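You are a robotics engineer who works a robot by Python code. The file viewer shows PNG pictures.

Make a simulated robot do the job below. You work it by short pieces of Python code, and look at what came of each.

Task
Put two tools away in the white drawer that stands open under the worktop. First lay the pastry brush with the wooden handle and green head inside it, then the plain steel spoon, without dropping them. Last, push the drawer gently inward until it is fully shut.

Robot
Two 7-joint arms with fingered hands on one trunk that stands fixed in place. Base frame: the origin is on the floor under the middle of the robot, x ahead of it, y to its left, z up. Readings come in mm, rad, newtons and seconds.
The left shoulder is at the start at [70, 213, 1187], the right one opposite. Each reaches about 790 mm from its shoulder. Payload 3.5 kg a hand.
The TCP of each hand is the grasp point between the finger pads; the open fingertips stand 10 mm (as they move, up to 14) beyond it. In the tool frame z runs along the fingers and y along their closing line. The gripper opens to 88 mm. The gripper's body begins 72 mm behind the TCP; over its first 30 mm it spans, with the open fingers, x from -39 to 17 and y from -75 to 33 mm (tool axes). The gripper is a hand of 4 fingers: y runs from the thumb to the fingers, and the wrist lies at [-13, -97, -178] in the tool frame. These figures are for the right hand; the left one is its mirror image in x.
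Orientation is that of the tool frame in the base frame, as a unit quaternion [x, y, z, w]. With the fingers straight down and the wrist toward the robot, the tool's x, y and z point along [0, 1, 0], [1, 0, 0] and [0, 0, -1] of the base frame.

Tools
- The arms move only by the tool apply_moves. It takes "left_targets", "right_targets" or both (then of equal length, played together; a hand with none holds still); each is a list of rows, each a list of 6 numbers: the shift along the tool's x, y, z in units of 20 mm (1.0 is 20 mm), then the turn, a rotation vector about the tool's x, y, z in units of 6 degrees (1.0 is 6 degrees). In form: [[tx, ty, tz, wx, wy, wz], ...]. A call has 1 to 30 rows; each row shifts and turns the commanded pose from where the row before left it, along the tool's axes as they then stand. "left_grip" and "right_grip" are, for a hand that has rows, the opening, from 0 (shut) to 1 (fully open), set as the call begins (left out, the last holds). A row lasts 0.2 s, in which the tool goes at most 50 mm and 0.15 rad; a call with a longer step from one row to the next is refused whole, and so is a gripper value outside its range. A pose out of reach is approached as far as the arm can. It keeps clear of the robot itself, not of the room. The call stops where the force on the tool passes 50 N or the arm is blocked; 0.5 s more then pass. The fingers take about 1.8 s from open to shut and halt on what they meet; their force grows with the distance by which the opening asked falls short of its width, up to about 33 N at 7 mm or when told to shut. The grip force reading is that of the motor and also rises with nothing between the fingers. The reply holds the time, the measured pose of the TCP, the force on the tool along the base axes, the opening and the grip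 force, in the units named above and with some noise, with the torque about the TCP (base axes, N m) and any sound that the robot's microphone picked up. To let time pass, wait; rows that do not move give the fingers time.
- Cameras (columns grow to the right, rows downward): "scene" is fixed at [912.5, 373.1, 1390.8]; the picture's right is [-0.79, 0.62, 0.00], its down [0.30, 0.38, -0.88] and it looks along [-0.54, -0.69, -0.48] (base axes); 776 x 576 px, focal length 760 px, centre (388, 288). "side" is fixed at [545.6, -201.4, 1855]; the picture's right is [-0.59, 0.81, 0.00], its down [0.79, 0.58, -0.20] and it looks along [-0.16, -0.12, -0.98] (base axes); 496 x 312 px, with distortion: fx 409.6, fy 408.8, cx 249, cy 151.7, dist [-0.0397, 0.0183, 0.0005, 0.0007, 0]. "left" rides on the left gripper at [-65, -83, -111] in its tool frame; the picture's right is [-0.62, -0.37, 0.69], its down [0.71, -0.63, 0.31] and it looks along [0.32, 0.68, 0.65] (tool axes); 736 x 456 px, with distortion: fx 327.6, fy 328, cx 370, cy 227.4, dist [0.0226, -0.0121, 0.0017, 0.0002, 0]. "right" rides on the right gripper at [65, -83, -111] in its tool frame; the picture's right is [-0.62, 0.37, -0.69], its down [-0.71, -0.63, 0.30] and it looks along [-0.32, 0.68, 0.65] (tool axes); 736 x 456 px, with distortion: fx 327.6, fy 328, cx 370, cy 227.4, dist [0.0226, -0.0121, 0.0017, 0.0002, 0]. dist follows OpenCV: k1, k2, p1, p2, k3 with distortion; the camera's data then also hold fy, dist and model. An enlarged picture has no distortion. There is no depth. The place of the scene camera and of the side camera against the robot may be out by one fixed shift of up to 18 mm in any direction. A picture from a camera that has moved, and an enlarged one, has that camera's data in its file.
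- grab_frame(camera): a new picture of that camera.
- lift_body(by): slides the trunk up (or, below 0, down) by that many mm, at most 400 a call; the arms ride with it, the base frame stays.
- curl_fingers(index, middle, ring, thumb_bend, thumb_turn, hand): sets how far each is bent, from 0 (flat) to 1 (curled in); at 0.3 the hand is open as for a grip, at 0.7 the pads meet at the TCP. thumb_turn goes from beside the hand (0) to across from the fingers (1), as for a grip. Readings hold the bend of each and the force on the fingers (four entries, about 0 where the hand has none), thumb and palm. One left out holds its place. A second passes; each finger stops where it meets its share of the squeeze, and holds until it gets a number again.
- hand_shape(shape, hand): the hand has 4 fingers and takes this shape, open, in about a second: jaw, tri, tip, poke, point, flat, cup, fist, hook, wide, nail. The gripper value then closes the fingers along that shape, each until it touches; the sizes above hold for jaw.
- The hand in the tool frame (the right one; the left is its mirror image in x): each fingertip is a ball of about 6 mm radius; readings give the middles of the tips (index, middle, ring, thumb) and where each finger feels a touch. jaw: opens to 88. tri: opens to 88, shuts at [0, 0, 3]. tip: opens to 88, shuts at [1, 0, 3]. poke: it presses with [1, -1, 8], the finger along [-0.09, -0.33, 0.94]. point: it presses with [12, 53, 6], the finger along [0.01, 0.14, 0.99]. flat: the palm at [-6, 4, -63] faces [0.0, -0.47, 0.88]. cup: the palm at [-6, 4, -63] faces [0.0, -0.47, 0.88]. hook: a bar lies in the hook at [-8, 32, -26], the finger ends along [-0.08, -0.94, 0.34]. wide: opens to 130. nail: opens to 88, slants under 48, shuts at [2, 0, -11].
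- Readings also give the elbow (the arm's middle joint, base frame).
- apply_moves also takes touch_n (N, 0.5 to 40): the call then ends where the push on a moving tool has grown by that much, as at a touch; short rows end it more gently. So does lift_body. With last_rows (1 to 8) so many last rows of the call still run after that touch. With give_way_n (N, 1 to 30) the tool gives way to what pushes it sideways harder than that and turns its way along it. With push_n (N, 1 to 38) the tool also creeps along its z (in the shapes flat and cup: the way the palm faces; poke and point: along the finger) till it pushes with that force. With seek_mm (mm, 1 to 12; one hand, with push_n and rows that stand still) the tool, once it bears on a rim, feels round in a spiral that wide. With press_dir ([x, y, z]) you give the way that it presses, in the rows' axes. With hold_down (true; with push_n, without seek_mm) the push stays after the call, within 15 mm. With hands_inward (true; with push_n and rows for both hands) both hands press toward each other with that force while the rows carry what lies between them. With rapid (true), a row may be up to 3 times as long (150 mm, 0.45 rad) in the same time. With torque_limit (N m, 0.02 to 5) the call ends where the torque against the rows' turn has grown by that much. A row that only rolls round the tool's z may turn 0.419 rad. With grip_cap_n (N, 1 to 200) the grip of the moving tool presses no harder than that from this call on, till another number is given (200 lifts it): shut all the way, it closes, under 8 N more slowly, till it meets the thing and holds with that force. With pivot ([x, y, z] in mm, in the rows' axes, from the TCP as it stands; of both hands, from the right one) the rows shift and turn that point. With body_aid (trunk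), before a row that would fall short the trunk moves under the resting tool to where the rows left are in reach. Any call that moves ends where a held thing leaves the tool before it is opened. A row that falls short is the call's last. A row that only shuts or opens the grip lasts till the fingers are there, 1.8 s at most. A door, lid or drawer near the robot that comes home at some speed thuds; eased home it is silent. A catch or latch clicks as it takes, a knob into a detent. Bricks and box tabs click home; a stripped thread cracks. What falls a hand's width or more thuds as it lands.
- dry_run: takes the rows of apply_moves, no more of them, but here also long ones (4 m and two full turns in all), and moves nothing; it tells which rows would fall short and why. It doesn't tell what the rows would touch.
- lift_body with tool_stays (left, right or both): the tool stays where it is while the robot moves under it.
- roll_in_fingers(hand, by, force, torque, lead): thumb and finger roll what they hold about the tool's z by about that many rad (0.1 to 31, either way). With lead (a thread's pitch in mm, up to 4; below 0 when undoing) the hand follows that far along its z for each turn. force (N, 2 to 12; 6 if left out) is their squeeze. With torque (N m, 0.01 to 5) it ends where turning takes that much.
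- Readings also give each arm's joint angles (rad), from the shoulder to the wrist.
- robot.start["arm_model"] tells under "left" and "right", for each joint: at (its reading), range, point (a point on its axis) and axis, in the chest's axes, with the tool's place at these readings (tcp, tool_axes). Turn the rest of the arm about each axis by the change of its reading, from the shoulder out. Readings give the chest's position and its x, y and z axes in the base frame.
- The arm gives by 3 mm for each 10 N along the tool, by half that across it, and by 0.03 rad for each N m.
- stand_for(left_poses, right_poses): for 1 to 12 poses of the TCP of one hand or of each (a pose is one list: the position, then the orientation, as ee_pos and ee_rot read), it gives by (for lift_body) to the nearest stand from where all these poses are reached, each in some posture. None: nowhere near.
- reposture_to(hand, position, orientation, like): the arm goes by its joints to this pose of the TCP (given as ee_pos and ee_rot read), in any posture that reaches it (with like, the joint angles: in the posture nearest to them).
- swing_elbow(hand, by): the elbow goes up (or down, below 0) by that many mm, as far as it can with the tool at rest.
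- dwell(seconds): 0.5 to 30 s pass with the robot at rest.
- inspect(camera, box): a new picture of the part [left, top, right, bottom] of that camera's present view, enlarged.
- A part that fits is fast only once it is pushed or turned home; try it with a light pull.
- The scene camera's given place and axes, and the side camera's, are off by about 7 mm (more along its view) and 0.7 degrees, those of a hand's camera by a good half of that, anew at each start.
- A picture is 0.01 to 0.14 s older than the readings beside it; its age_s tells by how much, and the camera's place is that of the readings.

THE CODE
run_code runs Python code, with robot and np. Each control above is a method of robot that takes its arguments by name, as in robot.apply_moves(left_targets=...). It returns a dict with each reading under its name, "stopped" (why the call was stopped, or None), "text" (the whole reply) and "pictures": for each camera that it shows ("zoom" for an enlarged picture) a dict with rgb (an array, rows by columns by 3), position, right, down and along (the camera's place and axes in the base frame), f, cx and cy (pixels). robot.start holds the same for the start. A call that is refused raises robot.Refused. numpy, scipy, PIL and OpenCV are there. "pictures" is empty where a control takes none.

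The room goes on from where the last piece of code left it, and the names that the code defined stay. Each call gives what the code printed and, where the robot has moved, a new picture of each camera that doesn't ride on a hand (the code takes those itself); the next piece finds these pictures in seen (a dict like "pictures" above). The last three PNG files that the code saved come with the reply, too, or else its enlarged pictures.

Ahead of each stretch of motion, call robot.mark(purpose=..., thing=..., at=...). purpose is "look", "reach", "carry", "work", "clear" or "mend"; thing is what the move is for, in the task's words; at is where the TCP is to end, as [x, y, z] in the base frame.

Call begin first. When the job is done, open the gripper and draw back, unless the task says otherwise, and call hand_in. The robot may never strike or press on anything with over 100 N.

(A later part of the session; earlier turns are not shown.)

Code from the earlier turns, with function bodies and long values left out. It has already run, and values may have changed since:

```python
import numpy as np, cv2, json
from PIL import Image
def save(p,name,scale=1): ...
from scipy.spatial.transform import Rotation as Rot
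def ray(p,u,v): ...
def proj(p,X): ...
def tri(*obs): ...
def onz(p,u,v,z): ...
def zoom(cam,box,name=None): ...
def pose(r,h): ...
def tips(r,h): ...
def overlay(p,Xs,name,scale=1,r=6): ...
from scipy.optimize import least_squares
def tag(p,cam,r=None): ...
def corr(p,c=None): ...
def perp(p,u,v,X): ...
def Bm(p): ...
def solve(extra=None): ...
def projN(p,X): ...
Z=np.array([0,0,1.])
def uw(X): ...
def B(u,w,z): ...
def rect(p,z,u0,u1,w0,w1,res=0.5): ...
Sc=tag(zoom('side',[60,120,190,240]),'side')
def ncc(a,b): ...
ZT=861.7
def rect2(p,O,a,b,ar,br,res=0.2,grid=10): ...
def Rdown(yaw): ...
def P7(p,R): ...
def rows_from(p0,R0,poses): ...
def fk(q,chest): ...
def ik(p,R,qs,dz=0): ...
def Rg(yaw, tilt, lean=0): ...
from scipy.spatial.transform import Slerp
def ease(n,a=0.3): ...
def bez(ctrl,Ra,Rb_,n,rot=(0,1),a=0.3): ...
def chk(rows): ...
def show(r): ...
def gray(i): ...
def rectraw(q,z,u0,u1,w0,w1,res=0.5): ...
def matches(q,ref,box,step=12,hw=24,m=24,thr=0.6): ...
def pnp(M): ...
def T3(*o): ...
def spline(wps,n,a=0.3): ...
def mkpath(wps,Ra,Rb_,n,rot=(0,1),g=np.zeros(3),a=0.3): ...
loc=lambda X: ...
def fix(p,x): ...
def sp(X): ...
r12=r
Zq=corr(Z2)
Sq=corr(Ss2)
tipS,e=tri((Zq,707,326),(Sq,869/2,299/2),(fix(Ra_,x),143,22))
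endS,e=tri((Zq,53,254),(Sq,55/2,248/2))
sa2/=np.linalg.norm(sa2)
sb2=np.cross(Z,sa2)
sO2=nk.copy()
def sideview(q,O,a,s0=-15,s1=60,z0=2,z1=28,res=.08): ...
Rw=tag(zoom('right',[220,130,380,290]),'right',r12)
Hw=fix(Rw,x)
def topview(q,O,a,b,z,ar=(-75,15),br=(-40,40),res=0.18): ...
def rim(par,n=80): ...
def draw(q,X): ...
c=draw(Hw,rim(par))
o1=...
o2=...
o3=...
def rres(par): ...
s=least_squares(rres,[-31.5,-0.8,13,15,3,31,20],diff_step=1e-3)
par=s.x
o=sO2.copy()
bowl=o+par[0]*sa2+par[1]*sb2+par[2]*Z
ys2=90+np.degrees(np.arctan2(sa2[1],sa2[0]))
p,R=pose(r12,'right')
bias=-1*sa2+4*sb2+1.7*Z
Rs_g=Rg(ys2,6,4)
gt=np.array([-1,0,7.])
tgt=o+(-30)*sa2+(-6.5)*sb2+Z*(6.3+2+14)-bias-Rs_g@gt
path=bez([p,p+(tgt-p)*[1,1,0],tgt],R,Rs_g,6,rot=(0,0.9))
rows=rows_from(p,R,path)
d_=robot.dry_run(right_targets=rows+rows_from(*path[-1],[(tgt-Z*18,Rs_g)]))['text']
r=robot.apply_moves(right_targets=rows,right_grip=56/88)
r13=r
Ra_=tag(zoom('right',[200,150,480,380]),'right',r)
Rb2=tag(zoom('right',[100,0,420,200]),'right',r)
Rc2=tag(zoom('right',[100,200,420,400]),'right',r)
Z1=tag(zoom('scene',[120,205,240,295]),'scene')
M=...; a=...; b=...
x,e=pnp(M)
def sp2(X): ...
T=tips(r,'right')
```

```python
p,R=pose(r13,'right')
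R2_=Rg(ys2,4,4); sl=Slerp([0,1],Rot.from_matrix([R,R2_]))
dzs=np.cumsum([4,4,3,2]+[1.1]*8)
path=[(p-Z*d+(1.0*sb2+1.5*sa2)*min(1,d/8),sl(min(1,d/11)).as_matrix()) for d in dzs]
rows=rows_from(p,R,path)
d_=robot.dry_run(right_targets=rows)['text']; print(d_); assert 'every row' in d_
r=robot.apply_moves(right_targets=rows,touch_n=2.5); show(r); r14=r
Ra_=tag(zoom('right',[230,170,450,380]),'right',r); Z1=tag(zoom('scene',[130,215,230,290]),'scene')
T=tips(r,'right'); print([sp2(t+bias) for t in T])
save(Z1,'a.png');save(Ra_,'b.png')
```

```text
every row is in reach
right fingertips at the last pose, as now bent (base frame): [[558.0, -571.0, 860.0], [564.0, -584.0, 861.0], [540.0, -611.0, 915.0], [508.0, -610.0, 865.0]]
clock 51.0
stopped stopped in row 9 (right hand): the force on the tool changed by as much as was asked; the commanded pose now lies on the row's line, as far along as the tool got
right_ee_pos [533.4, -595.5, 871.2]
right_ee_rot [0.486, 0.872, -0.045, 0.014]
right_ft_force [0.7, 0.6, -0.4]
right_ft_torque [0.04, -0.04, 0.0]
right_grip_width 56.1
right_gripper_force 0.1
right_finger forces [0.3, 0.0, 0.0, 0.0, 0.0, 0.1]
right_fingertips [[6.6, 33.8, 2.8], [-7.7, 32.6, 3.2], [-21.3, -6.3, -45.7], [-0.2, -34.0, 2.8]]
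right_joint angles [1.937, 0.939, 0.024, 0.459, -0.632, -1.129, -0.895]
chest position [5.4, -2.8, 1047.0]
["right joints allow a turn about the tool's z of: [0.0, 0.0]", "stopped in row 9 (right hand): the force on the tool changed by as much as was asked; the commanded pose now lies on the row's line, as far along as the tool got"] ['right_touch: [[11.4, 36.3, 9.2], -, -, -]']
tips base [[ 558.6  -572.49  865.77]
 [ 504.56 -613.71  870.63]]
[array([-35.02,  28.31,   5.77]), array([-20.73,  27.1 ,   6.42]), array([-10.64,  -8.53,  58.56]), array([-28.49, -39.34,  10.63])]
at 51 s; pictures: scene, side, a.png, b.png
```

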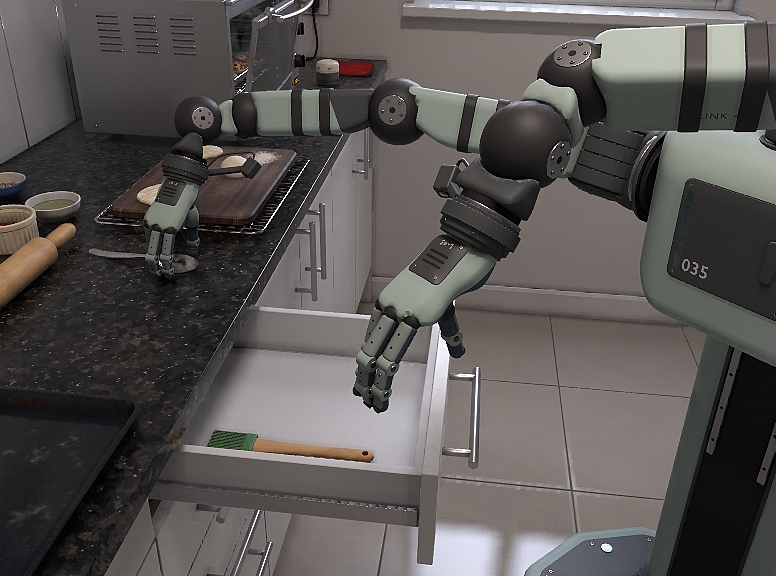

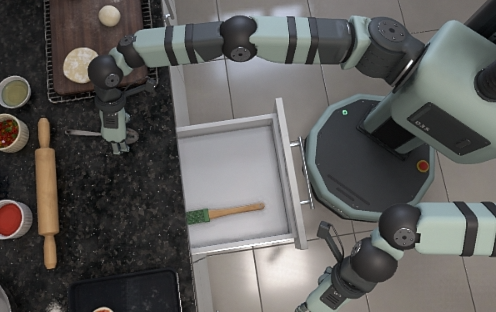

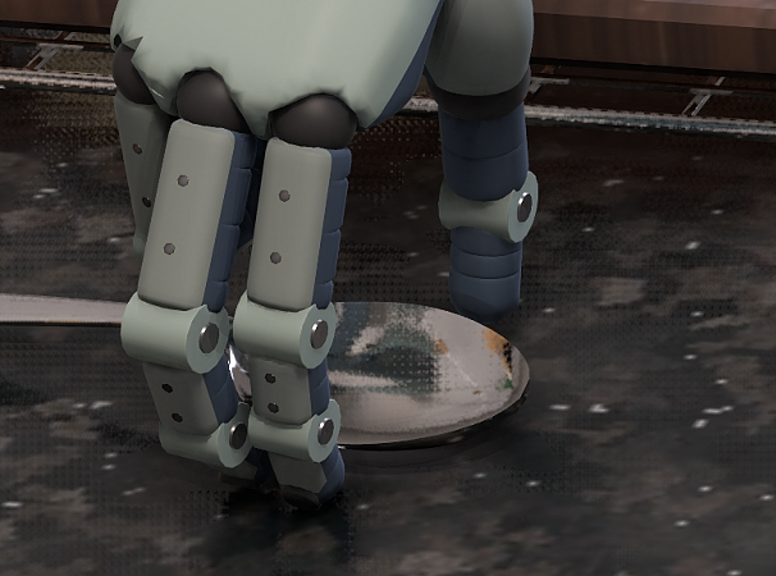

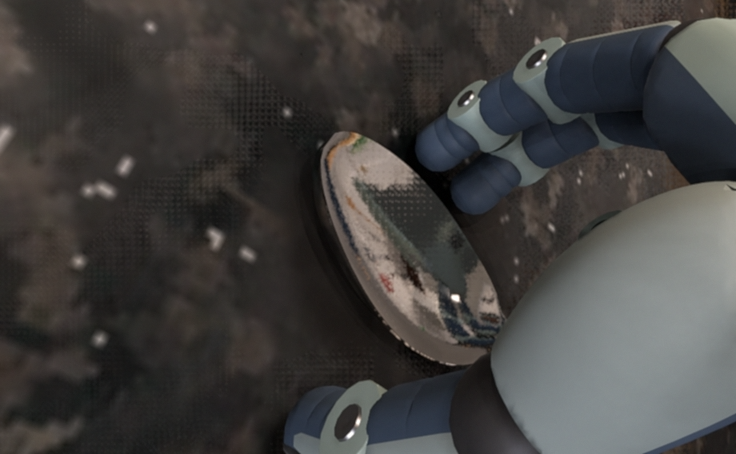

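```python
r=robot.apply_moves(right_targets=[[0]*6],right_grip=0,grip_cap_n=7.8); show(r); r15=r
Ra_=tag(zoom('right',[230,170,450,380]),'right',r); Z1=tag(zoom('scene',[80,205,230,300]),'scene')
T=tips(r,'right'); print([sp2(t+bias) for t in T])
save(Z1,'a.png');save(Ra_,'b.png')
```

```text
clock 52.7
stopped None
right_ee_pos [533.6, -595.5, 871.2]
right_ee_rot [0.486, 0.872, -0.046, 0.014]
right_ft_force [0.2, 0.5, -0.4]
right_ft_torque [0.01, -0.01, 0.0]
right_grip_width 21.1
right_gripper_force 0.0
right_finger forces [0.1, 0.0, 0.0, 0.0, 0.1, 0.0]
right_fingertips [[7.3, 9.8, 4.0], [-6.9, 12.0, 4.3], [-21.3, -6.3, -45.7], [0.9, -25.9, 3.3]]
right_joint angles [1.937, 0.939, 0.023, 0.459, -0.632, -1.129, -0.895]
chest position [5.4, -2.9, 1047.1]
["right joints allow a turn about the tool's z of: [0.0, 0.0]"] []
tips base [[ 538.   -584.57  866.06]
 [ 511.05 -608.59  869.58]]
[array([-35.62,   4.45,   6.06]), array([-21.42,   6.63,   6.6 ]), array([-10.58,  -8.28,  58.58]), array([-29.42, -31.12,   9.58])]
at 53 s; pictures: scene, side, a.png, b.png
```

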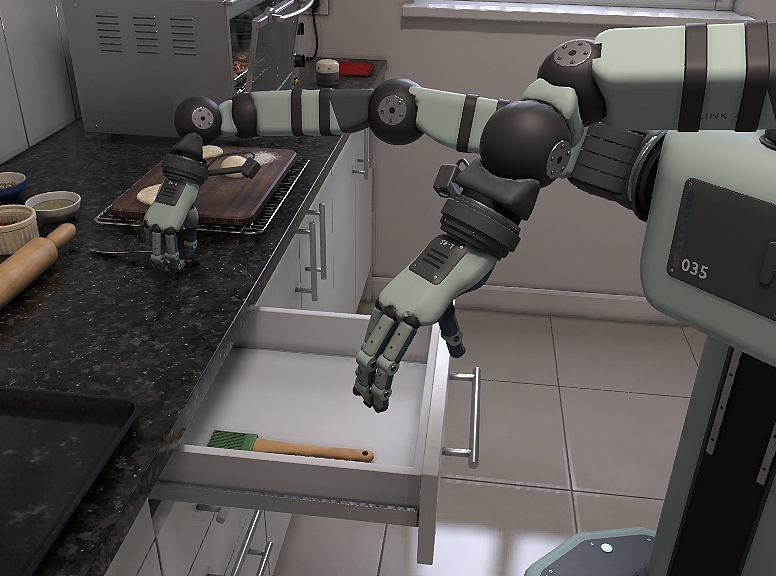

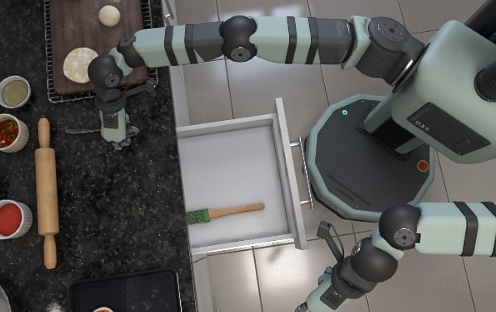

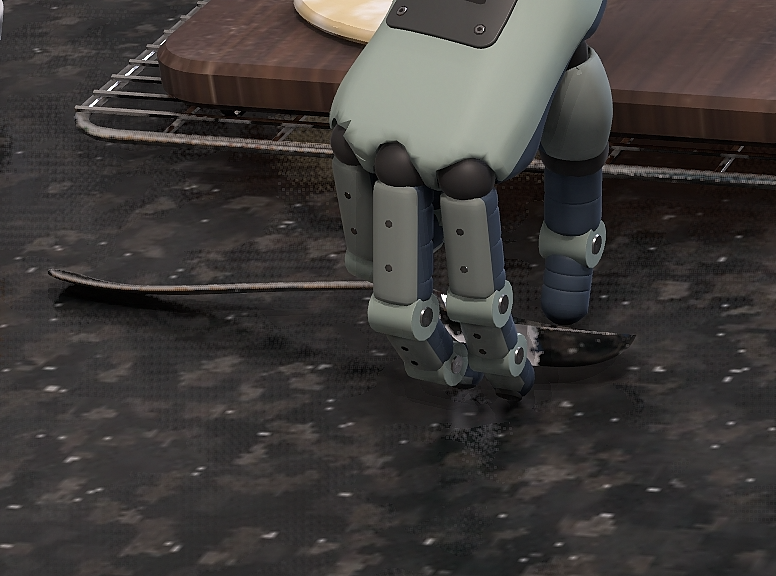

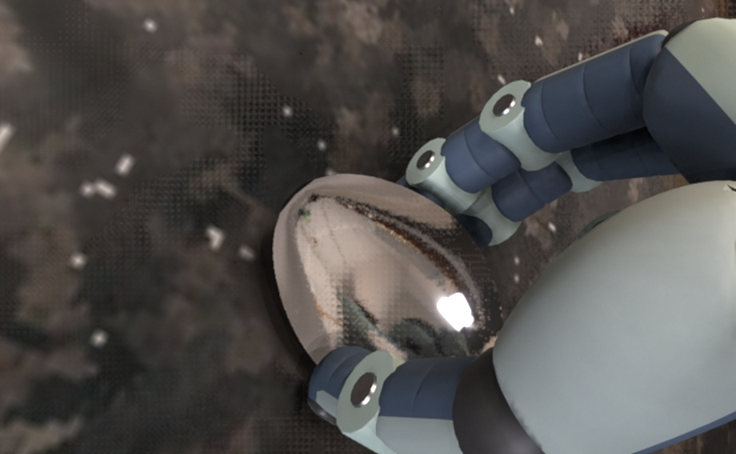

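```python
print(r15['text'])
rr=robot.grab_frame(camera='right'); print(rr.keys(), rr['text'])
Ra_=tag(zoom('right',[260,220,420,370]),'right',r15); Z1=tag(zoom('scene',[140,225,220,285]),'scene'); S1=tag(zoom('side',[60,105,150,165]),'side')
save(Z1,'a.png');save(Ra_,'b.png');save(S1,'c.png',1.5)
```

```text
clock: 52.7
left_ee_pos: [560.9, -39.7, 1007.1]
left_ee_rot: [0.706, 0.708, 0.0, -0.001]
left_ft_force: [-0.4, 0.0, -0.7]
left_mean force: [0.26, -0.07, -0.11]
left_ft_torque: [-0.02, 0.0, 0.0]
left_grip_width: 87.7
left_gripper_force: 0.1
left_shape: jaw
left_bend: [0.3, 0.3, 0.3, 0.3, 0.97]
left_finger forces: [0.0, 0.0, 0.0, 0.2, 0.0, 0.1]
left_fingertips: [[-4.3, 48.5, 2.2], [8.3, 49.7, 2.8], [23.4, 49.9, 0.2], [0.7, -49.9, 0.3]]
left_joint angles: [2.419, -0.113, 0.998, 1.314, 1.035, -0.337, -0.108]
left_elbow: [273.7, 155.7, 1252.2]
right_ee_pos: [533.6, -595.5, 871.2]
right_ee_rot: [0.486, 0.872, -0.046, 0.014]
right_ft_force: [0.2, 0.5, -0.4]
right_mean force: [-0.05, 0.15, 0.38]
right_ft_torque: [0.01, -0.01, 0.0]
right_grip_width: 21.1
right_gripper_force: 0.0
right_shape: tri
right_bend: [0.65, 0.64, 0.95, 0.55, 1.0]
right_finger forces: [0.1, 0.0, 0.0, 0.0, 0.1, 0.0]
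right_fingertips: [[7.3, 9.8, 4.0], [-6.9, 12.0, 4.3], [-21.3, -6.3, -45.7], [0.9, -25.9, 3.3]]
right_joint angles: [1.937, 0.939, 0.023, 0.459, -0.632, -1.129, -0.895]
right_elbow: [243.4, -451.6, 1082.7]
right joints allow a turn about the tool's z of: [0.0, 0.0]
trunk travel left (down, up): [-609.0, 231.0]
chest position: [5.4, -2.9, 1047.1]
chest axes: [[1.0, 0.0, -0.0033], [0.0, 1.0, 0.0024], [0.0033, -0.0024, 1.0]]
dict_keys(['stopped', 'text', 'taken', 'pictures']) taken
at 53 s; pictures: a.png, b.png, c.png
```

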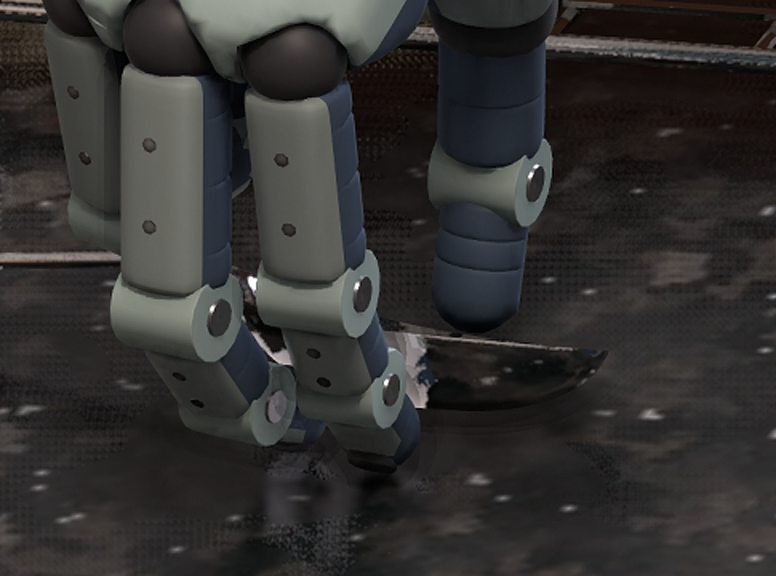

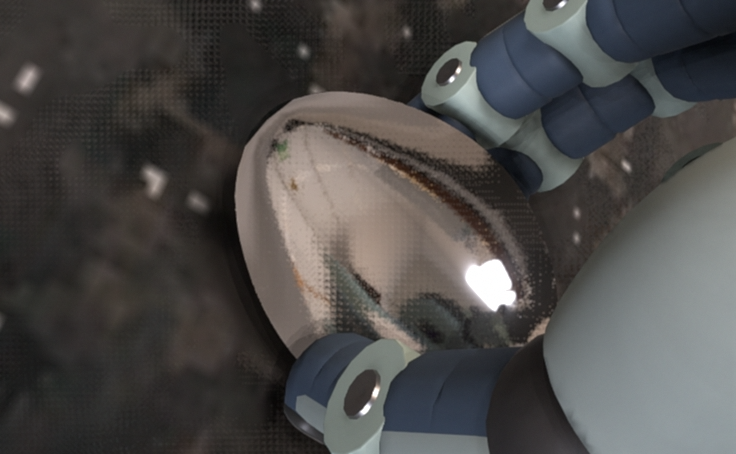

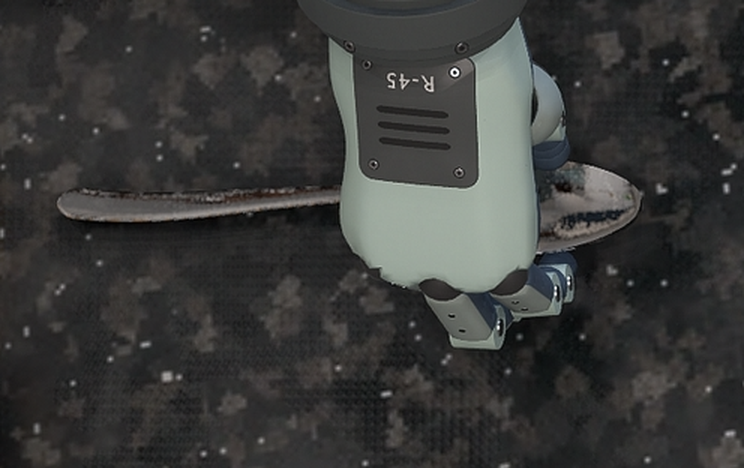

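```python
Hq=fix(Ra_,x); Zq=corr(Z1); T=tips(r15,'right')
for n,a,b,t in (('index DIP',(392,387),(449,72),T[0]),('thumb IP',(536,180),(363,392),T[3])):
    X,e=tri((Zq,*a),(Hq,*b)); d_=pose(r15,'right')[1].T@(t+bias-X); print(n,sp2(X),e,d_,np.degrees(np.arctan2(d_[1],d_[2])))
p,R=pose(r15,'right')
robot.mark(purpose='mend',thing='steel spoon',at=[round(float(v)) for v in p])
r=robot.apply_moves(right_targets=[[0]*6]*3,right_grip=58/88); show(r); r16=r
Ra_=tag(zoom('right',[230,170,450,380]),'right',r); Z1=tag(zoom('scene',[80,205,230,300]),'scene'); S1=tag(zoom('side',[60,105,150,165]),'side')
save(Z1,'a.png');save(Ra_,'b.png');save(S1,'c.png',1.5)
```

```text
index DIP [-42.67  10.65  17.77] [0.4, 0.4] [-6.23 -5.38 12.56] -23.176794960771016
thumb IP [-36.25 -39.6   28.28] [0.4, 0.4] [-5.53  9.73 18.52] 27.718637853940876
clock 54.5
stopped None
right_ee_pos [533.6, -595.4, 871.6]
right_ee_rot [0.486, 0.872, -0.046, 0.014]
right_ft_force [1.4, 1.0, 1.5]
right_ft_torque [0.02, -0.04, -0.01]
right_grip_width 57.6
right_gripper_force 0.1
right_finger forces [0.9, 0.0, 0.0, 0.0, 0.0, 0.0]
right_fingertips [[7.5, 35.8, 2.8], [-7.7, 34.6, 3.3], [-21.3, -6.3, -45.7], [0.1, -36.8, 2.3]]
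right_joint angles [1.937, 0.939, 0.023, 0.459, -0.632, -1.129, -0.895]
chest position [5.4, -2.8, 1047.1]
["right joints allow a turn about the tool's z of: [0.0, 0.0]"] ['right_touch: [[11.1, 36.8, 8.8], -, -, -]']
tips base [[ 560.02 -570.59  865.91]
 [ 502.23 -614.77  871.76]]
at 54 s; pictures: scene, side, a.png, b.png, c.png
```

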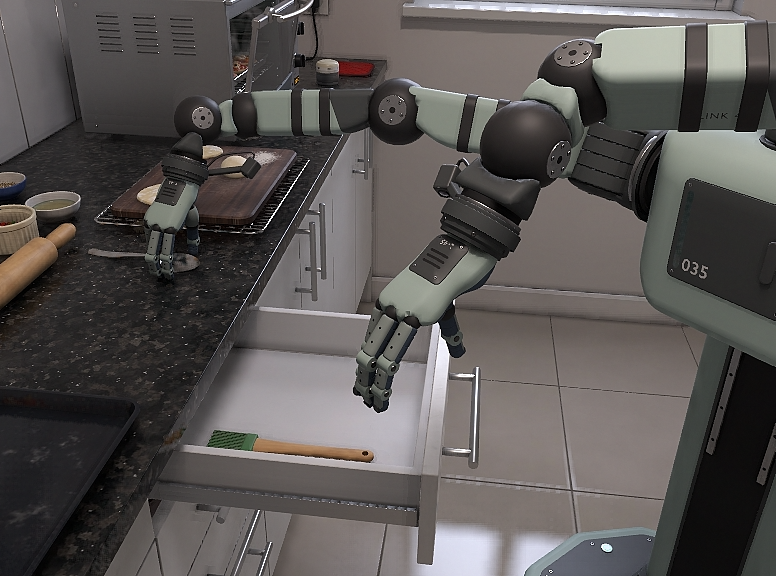

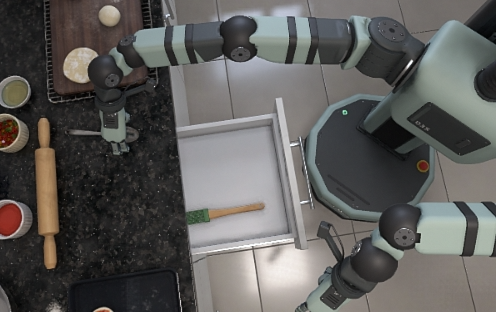

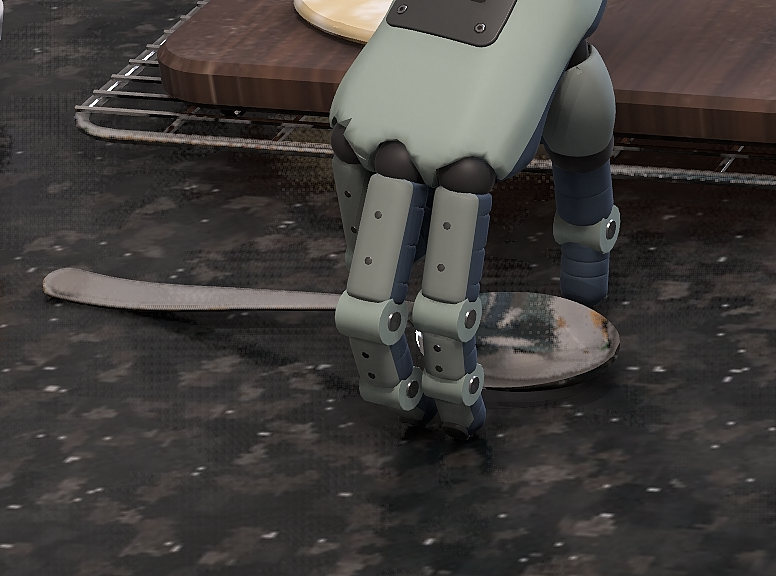

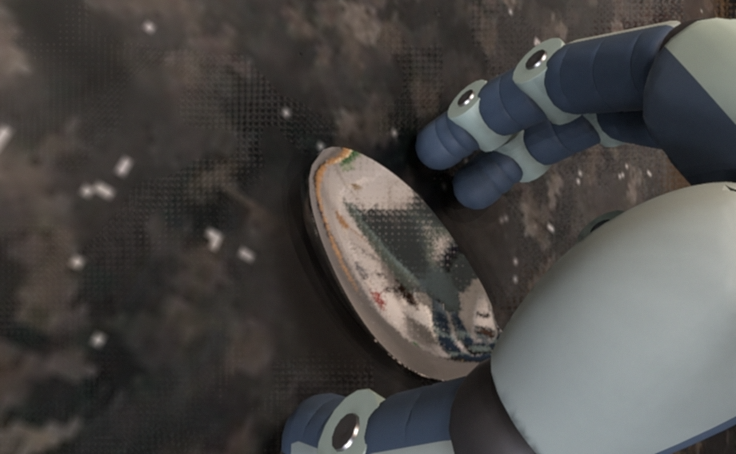

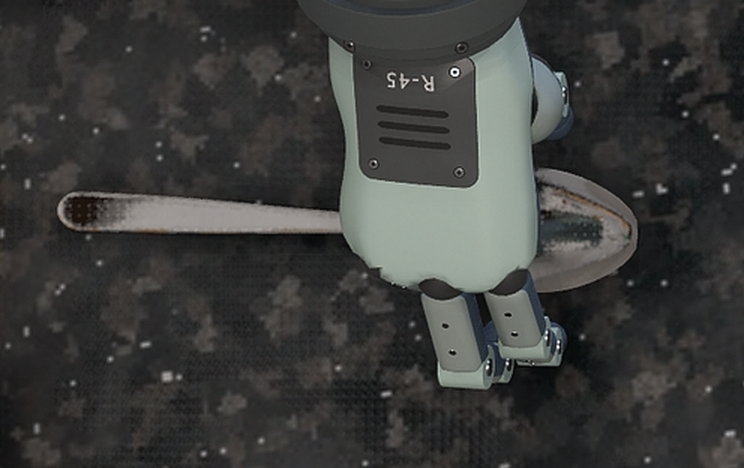

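```python
Hq=fix(Ra_,x); Zq=corr(Z1); Sq=corr(S1)
tip3,e=tri((Zq,620,345),(Sq,638/1.5,238/1.5),(Hq,322,150)); print(sp2(tip3),e,sp2(tipS))
end3,e=tri((Zq,43,285),(Sq,57/1.5,211/1.5)); print(sp2(end3),e,sp2(endS))
dt=sp2(tip3)-sp2(tipS); de=sp2(end3)-sp2(endS)
sO3=sO2+sa2*dt[0]+sb2*(dt[1]*0.66+de[1]*0.34)
a3=sa2+sb2*(de[1]-dt[1])/185; a3/=np.linalg.norm(a3); b3=np.cross(Z,a3); ys3=90+np.degrees(np.arctan2(a3[1],a3[0])); print(sO3,ys3)
nG=sO3+a3*13; nG[2]=ZT+16.2
p,R=pose(r16,'right'); gt=np.array([1,0,3.5])
for t in (14,16,18,20):
    Rt=Rg(ys3,t,13); q,e,js=ik(nG-bias-Rt@gt,Rt,np.array(r16['right_joint angles']),-140); print(t,round(e,1),q)
q,e,js=ik(p,R,np.array(r16['right_joint angles']),-140); print('now',q,r16['right_joint angles'])
```

```text
[-62.71  -5.65  16.28] [1.5, 1.3, 1.0] [-63.69  -1.97  18.22]
[129.29  -0.99   1.26] [0.1, 0.1] [129.03  -1.97   1.05]
[ 554.61 -616.16  876.9 ] 33.268775443604866
14 3.3 [ 1.76  0.8   0.24  0.2  -0.01 -1.2  -1.45]
16 0.0 [ 1.81  0.83  0.08  0.28 -0.27 -1.11 -1.22]
18 0.0 [ 1.87  0.83 -0.11  0.35 -0.5  -1.   -1.02]
20 0.0 [ 1.93  0.8  -0.29  0.44 -0.62 -0.87 -0.91]
now [ 1.89  0.94  0.11  0.43 -0.53 -1.16 -0.99] [1.937, 0.939, 0.023, 0.459, -0.632, -1.129, -0.895]
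at 54 s; pictures: none, as the robot has not moved
```

```python
Rs_g=Rg(ys3,21,13)
tgtN=nG-bias-Rs_g@gt
top=tgtN+Z*22
path=bez([p,p+Z*24,top],R,Rs_g,6,rot=(0.2,1.0))
rows=rows_from(p,R,path); chk(rows); print(top)
d_=robot.dry_run(right_targets=rows+rows_from(*path[-1],[(tgtN-Z*3,Rs_g)]))['text']; print(d_); assert 'every row' in d_
robot.mark(purpose='mend',thing='steel spoon',at=[round(float(v)) for v in tgtN])
r=robot.apply_moves(right_targets=rows); show(r)
r=robot.hand_shape(shape='tip',hand='right'); show(r); r17=r
def handfix(r):
    M=[]
    for box in ([200,150,480,380],[100,0,420,200],[100,200,420,400]):
        mm,a,b=matches(corr(tag(zoom('right',box),'right',r)),corr(Sc),(-130,100,690,930)); M+=mm
    x,e=pnp(M); print('pnp',x,round(e,2),len(M)); return x
x=handfix(r)
Rz=tag(zoom('right',[260,200,420,340]),'right',r); Z1=tag(zoom('scene',[110,205,210,285]),'scene')
Hq=fix(Rz,x); Zq=corr(Z1)
Image.fromarray(np.vstack([sideview(q,sO3,a3) for q in (Hq,Zq)])).save('a.png'); save(Z1,'b.png'); save(Rz,'c.png')
for q in (Hq,Zq):
    d=sO3+a3*15-q['position']; print('dz per lateral',d[2]/(d@b3))
```

```text
rows 6 max mm 13.5 max rad 0.099
[ 559.37 -629.31  901.74]
every row is in reach
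right fingertips at the last pose, as now bent (base frame): [[586.0, -608.0, 865.0], [593.0, -619.0, 870.0], [565.0, -628.0, 928.0], [528.0, -646.0, 883.0]]
clock 56.2
stopped None
right_ee_pos [560.0, -628.5, 903.6]
right_ee_rot [0.482, 0.85, -0.187, 0.106]
right_ft_force [-0.3, 0.1, 0.7]
right_ft_torque [0.0, 0.03, 0.0]
right_grip_width 57.8
right_gripper_force 0.0
right_finger forces [0.1, 0.0, 0.0, 0.1, 0.1, 0.0]
right_fingertips [[7.5, 35.8, 2.8], [-7.7, 34.6, 3.3], [-21.3, -6.3, -45.7], [0.1, -36.8, 2.3]]
right_joint angles [1.972, 0.789, -0.436, 0.384, -0.803, -0.85, -0.726]
chest position [5.5, -3.0, 1047.1]
["right joints allow a turn about the tool's z of: [0.0, 0.0]"] []
tips base [[ 586.87 -607.15  890.64]
 [ 528.37 -646.53  909.41]]
clock 57.1
stopped None
right_ee_pos [560.1, -628.2, 903.6]
right_ee_rot [0.482, 0.85, -0.187, 0.106]
right_ft_force [-0.1, 0.2, -1.1]
right_ft_torque [0.02, 0.01, -0.01]
right_grip_width 77.5
right_gripper_force 0.1
right_finger forces [0.0, 0.1, 0.0, 0.0, 0.1, 0.1]
right_fingertips [[-0.3, 49.9, 1.9], [-7.3, -3.1, -38.1], [-21.3, -6.3, -45.7], [0.3, -50.5, 0.8]]
right_joint angles [1.972, 0.789, -0.435, 0.384, -0.803, -0.852, -0.726]
chest position [5.5, -2.8, 1047.1]
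[] []
tips base [[ 603.08 -605.98  891.23]
 [ 516.61 -651.83  913.65]]
pnp [ 4.5   2.    0.38 -0.36 -0.03 -0.22] 0.07 119
dz per lateral -2.3149382759001464
dz per lateral 0.6006218672560836
at 57 s; pictures: scene, side, a.png, b.png, c.png
```

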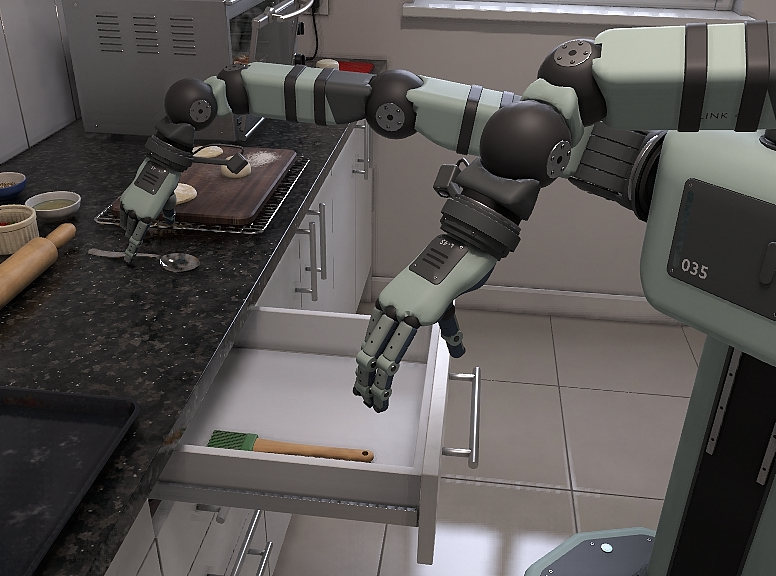

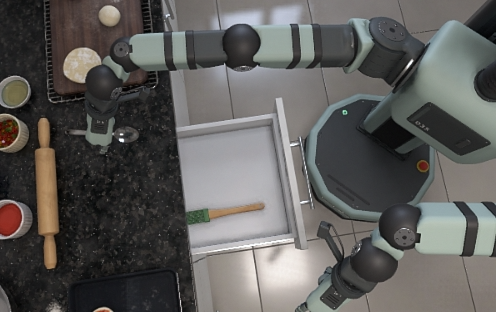

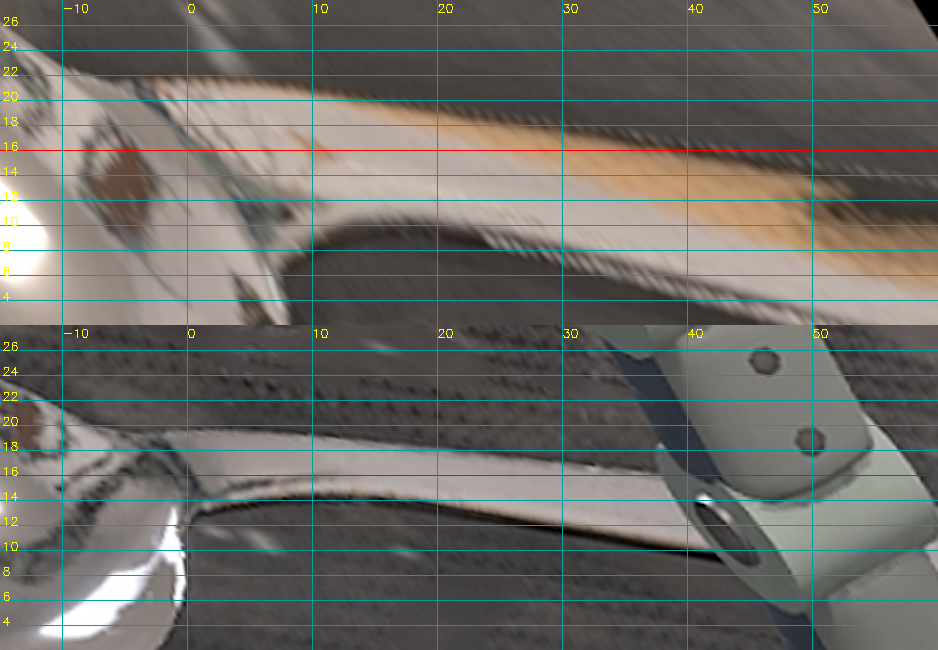

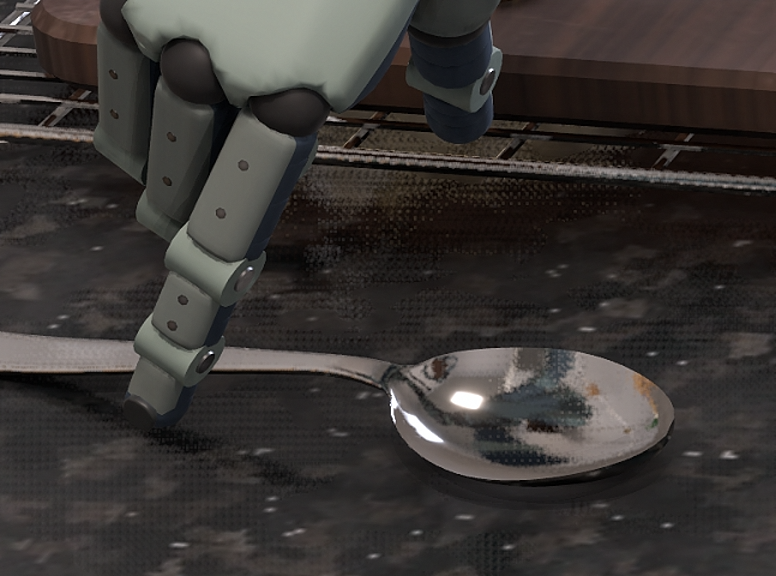

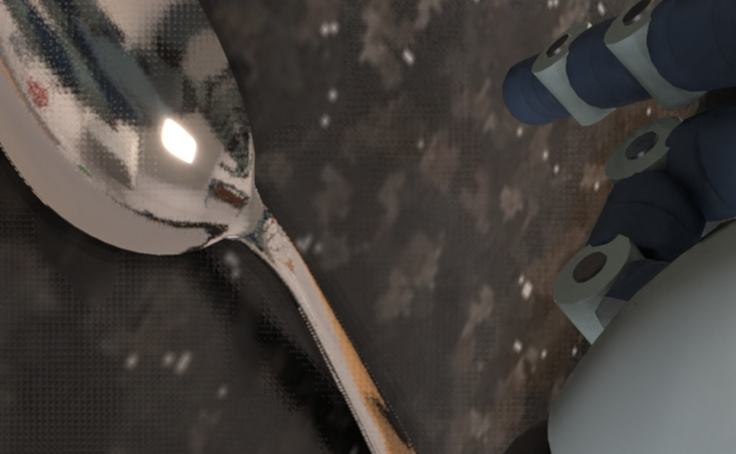

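```python
sO3=sO3-0.5*b3
def sp3(X): return np.array([(X-sO3)@a3,(X-sO3)@b3,X[2]-ZT])
nG=sO3+a3*13; nG[2]=ZT+16.3
p,R=pose(r17,'right')
tgtN=nG-bias-R@gt+Z*2.0
path=[(p+(tgtN-p)*[1,1,0]*min(1,s/0.5)+(tgtN-p)*[0,0,1]*s,R) for s in ease(8,0.4)]
r=robot.apply_moves(right_targets=rows_from(p,R,path),right_grip=14/88); show(r); r18=r; print(tgtN)
x=handfix(r); T=tips(r,'right'); print([sp3(t+bias) for t in (T[0],T[3])])
Rz=tag(zoom('right',[280,220,400,330]),'right',r); Z1=tag(zoom('scene',[125,225,185,280]),'scene')
save(Z1,'b.png'); save(Rz,'c.png'); Hq=fix(Rz,x); Zq=corr(Z1)
for q in (Hq,Zq): print([(proj(q,t+bias),round(6*q['f']/((t-q['position'])@q['along']))) for t in (T[0],T[3])])
```

```text
clock 61.6
stopped None
right_ee_pos [557.4, -628.3, 881.6]
right_ee_rot [0.481, 0.85, -0.187, 0.106]
right_ft_force [0.4, 0.0, -0.1]
right_ft_torque [0.01, -0.04, -0.05]
right_grip_width 16.3
right_gripper_force 0.0
right_finger forces [0.1, 0.0, 0.0, 0.0, 0.0, 0.0]
right_fingertips [[0.0, 12.0, 2.6], [-6.7, -2.7, -39.8], [-21.4, -6.2, -46.7], [-0.1, -13.0, 0.8]]
right_joint angles [1.913, 0.792, -0.487, 0.375, -0.864, -0.763, -0.67]
chest position [4.3, -2.2, 1048.2]
["right joints allow a turn about the tool's z of: [0.0, 0.0]"] []
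tips base [[ 567.69 -623.78  876.65]
 [ 546.31 -634.79  883.72]]
[ 558.97 -629.57  881.84]
pnp [ 4.97  1.63  0.62 -0.3   0.01 -0.17] 0.05 61
[array([12.65, 11.27, 16.65]), array([ 10.13, -12.64,  23.72])]
[(array([482.84, 225.69]), 52), (array([405.18, 400.32]), 59)]
[(array([311.03, 352.06]), 43), (array([420.17, 238.14]), 43)]
at 62 s; pictures: scene, side, b.png, c.png
```

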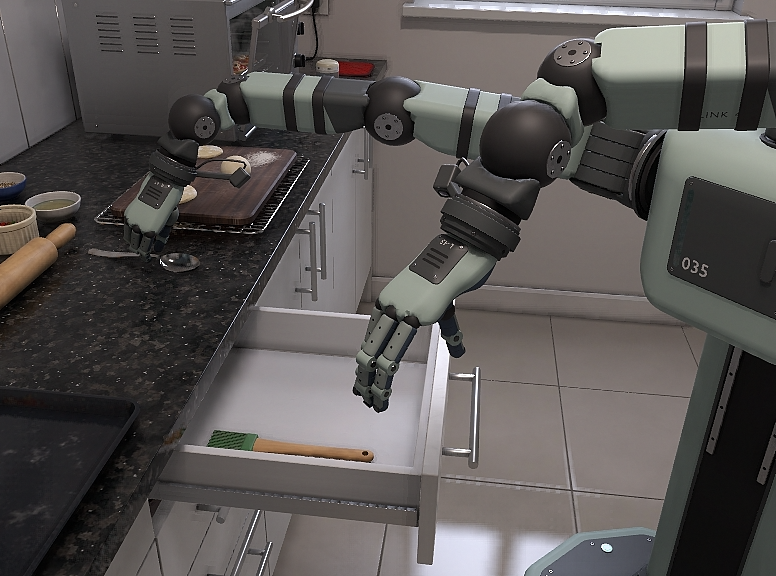

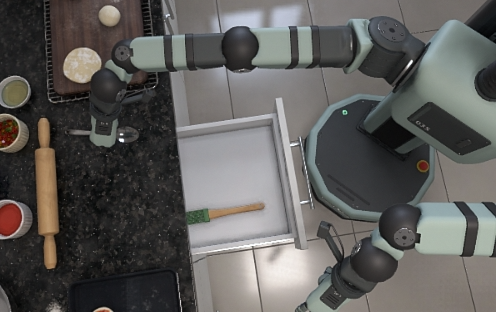

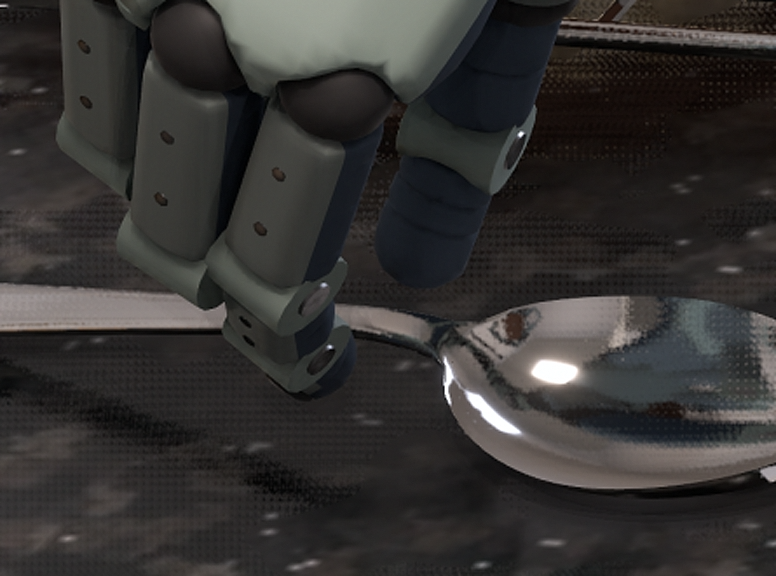

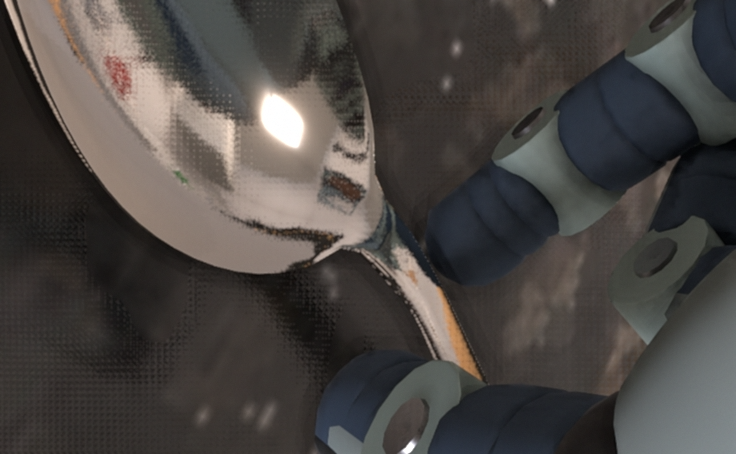

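```python
ti,e1=tri((Zq,313,354),(Hq,478,234)); tt,e2=tri((Zq,420,243),(Hq,377,411)); print(e1,e2); print(sp3(ti),sp3(tt))
a,b=sp3(ti),sp3(tt); print('mid',(a+b)/2,'lean',np.degrees(np.arctan2(b[2]-a[2],a[1]-b[1])),'dist',np.linalg.norm(a-b))
overlay(Zq,[ti,tt,nG],'a.png');overlay(Hq,[ti,tt,nG],'b.png')
```

```text
[0.2, 0.2] [0.7, 0.7]
[13.18 10.41 16.03] [ 11.23 -14.53  21.33]
mid [12.21 -2.06 18.68] lean 12.006153579625003 dist 25.574341408389454
at 62 s; pictures: a.png, b.png
```

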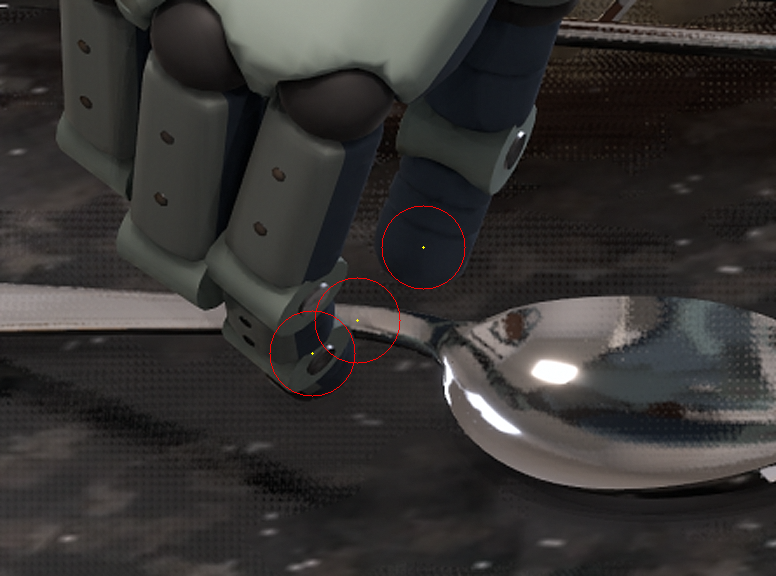

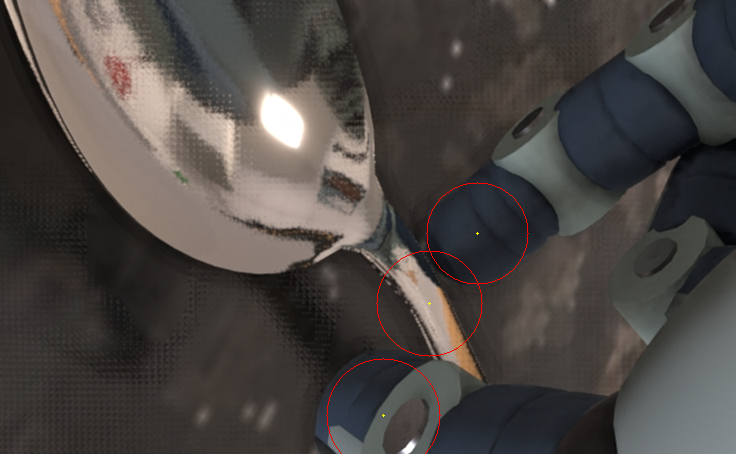

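```python
p,R=pose(r18,'right')
dl=2.0*b3-2.3*Z+0.8*a3
r=robot.apply_moves(right_targets=rows_from(p,R,[(p+dl*0.5,R),(p+dl,R)]),right_grip=9.5/88); show(r); r19=r; print(p+dl)
x=handfix(r); T=tips(r,'right'); print([sp3(t+bias) for t in (T[0],T[3])])
Rz=tag(zoom('right',[280,230,400,340]),'right',r); Z1=tag(zoom('scene',[125,225,185,280]),'scene')
save(Z1,'b.png'); save(Rz,'c.png'); Hq=fix(Rz,x); Zq=corr(Z1)
```

```text
clock 62.5
stopped None
right_ee_pos [559.4, -628.9, 879.6]
right_ee_rot [0.482, 0.85, -0.187, 0.106]
right_ft_force [0.1, -0.2, -0.4]
right_ft_torque [0.02, 0.01, 0.0]
right_grip_width 9.0
right_gripper_force 0.0
right_finger forces [0.0, 0.0, 0.0, 0.1, 0.0, 0.0]
right_fingertips [[-0.1, 10.6, 3.3], [-6.7, -2.7, -39.8], [-21.4, -6.2, -46.7], [-0.1, -10.6, 3.2]]
right_joint angles [1.902, 0.792, -0.461, 0.372, -0.841, -0.773, -0.688]
chest position [4.3, -2.2, 1048.2]
["right joints allow a turn about the tool's z of: [0.0, 0.0]"] []
tips base [[ 568.55 -625.42  874.36]
 [ 550.35 -635.26  879.02]]
[ 559.51 -627.87  879.3 ]
pnp [ 3.45  1.15  1.15 -0.04 -0.01 -0.07] 0.07 57
[array([14.5 , 11.09, 14.36]), array([12.74, -9.51, 19.02])]
at 62 s; pictures: scene, side, b.png, c.png
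```

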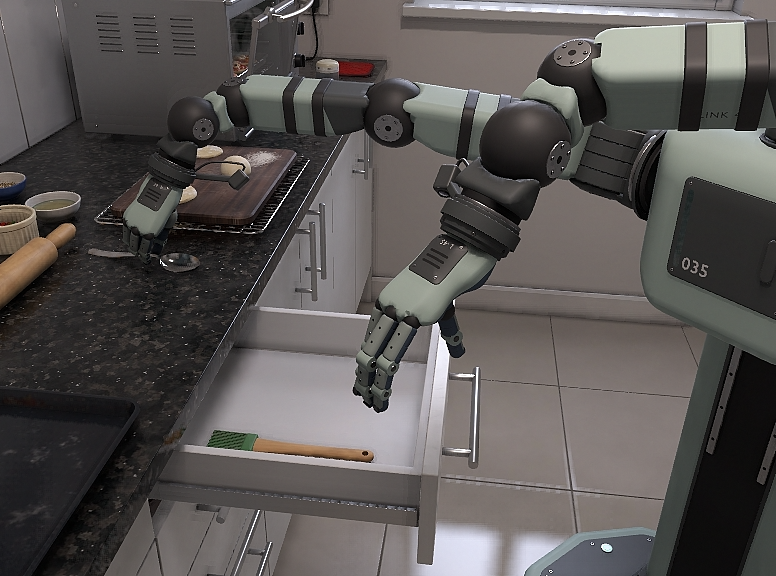

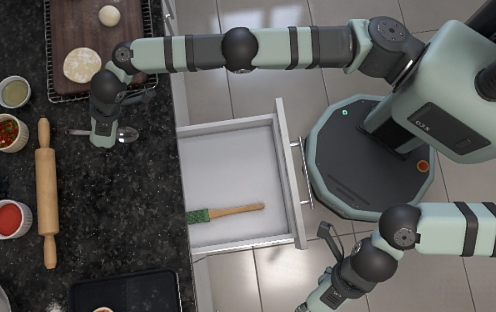

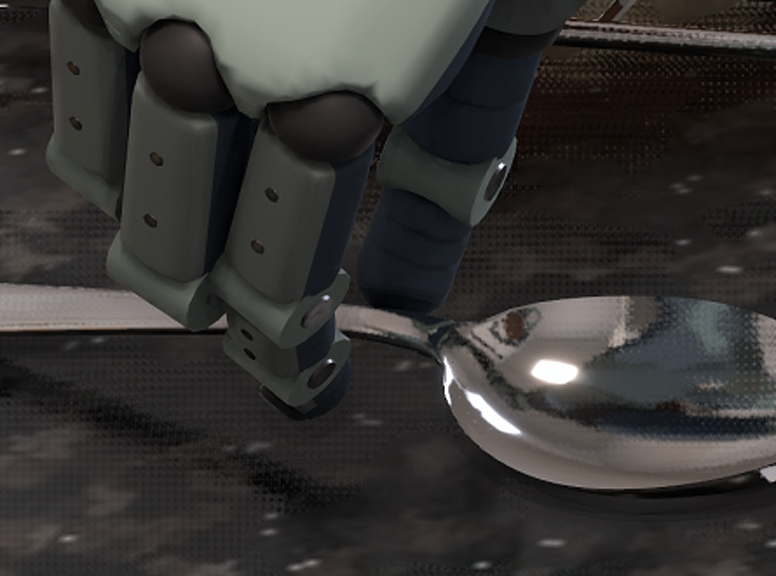

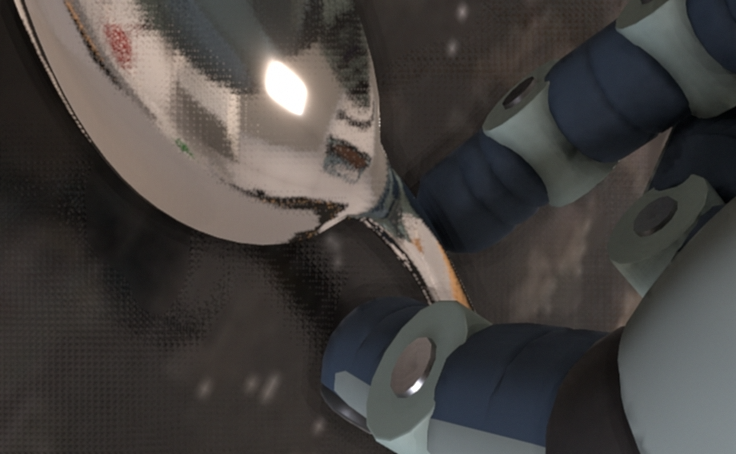

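```python
ti,e1=tri((Zq,307,373),(Hq,465,200)); tt,e2=tri((Zq,402,274),(Hq,382,358)); print(e1,e2); print(sp3(ti),sp3(tt))
a,b=sp3(ti),sp3(tt); print('mid',(a+b)/2,'lean',np.degrees(np.arctan2(b[2]-a[2],a[1]-b[1])),'dist',np.linalg.norm(a-b))
overlay(Zq,[ti,tt],'a.png');overlay(Hq,[ti,tt],'b.png')
```

```text
[0.1, 0.1] [0.6, 0.6]
[14.47 10.36 12.55] [ 12.86 -11.64  17.63]
mid [13.66 -0.64 15.09] lean 12.988560695937785 dist 22.63104942706282
at 62 s; pictures: a.png, b.png
```

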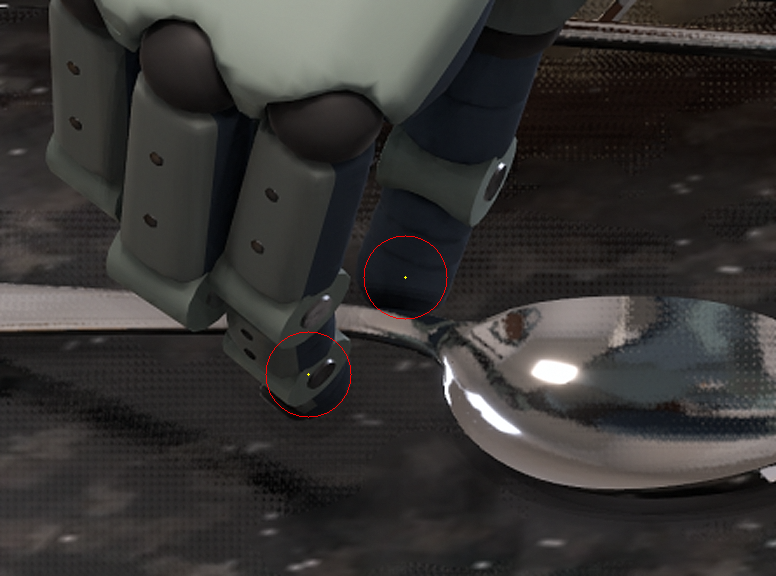

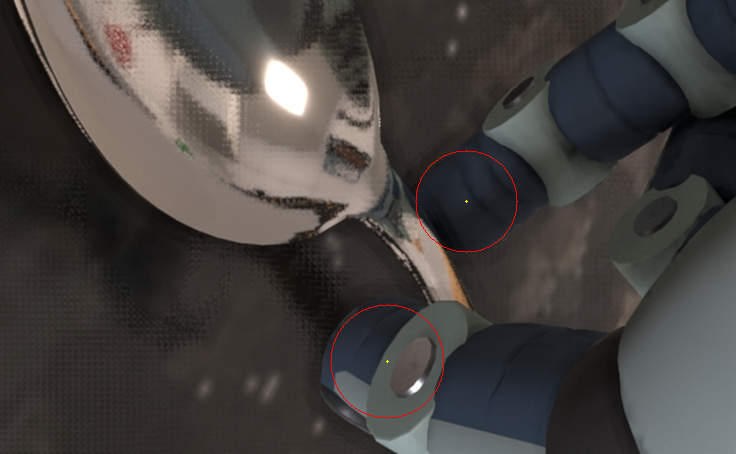

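```python
p,R=pose(r19,'right')
r=robot.apply_moves(right_targets=rows_from(p,R,[(p+Z*0.9+b3*0.3,R)])); print(r['right_ee_pos'],p)
r=robot.apply_moves(right_targets=[[0]*6]*2,right_grip=0,grip_cap_n=7.5); show(r); r20=r
Rz=tag(zoom('right',[280,230,400,340]),'right',r); Z1=tag(zoom('scene',[80,205,210,290]),'scene')
save(Z1,'b.png'); save(Rz,'c.png')
```

```text
[559.0, -629.5, 877.7] [ 559.4 -628.9  879.6]
clock 64.2
stopped None
right_ee_pos [559.4, -627.8, 882.2]
right_ee_rot [0.482, 0.849, -0.186, 0.108]
right_ft_force [0.6, -1.3, 3.1]
right_ft_torque [0.02, 0.01, -0.05]
right_grip_width 0.7
right_gripper_force 5.4
right_finger forces [0.0, 0.1, 0.0, 0.1, 0.1, 0.0]
right_fingertips [[2.2, 1.4, 3.1], [-6.8, -3.1, -43.1], [-20.3, -6.1, -49.4], [-1.4, -4.2, 0.8]]
right_joint angles [1.906, 0.792, -0.452, 0.368, -0.834, -0.784, -0.695]
chest position [2.9, -1.8, 1048.3]
["right joints allow a turn about the tool's z of: [0.0, 0.0]"] []
tips base [[ 559.49 -626.74  878.29]
 [ 556.51 -631.18  882.87]]
at 64 s; pictures: scene, side, b.png, c.png
```

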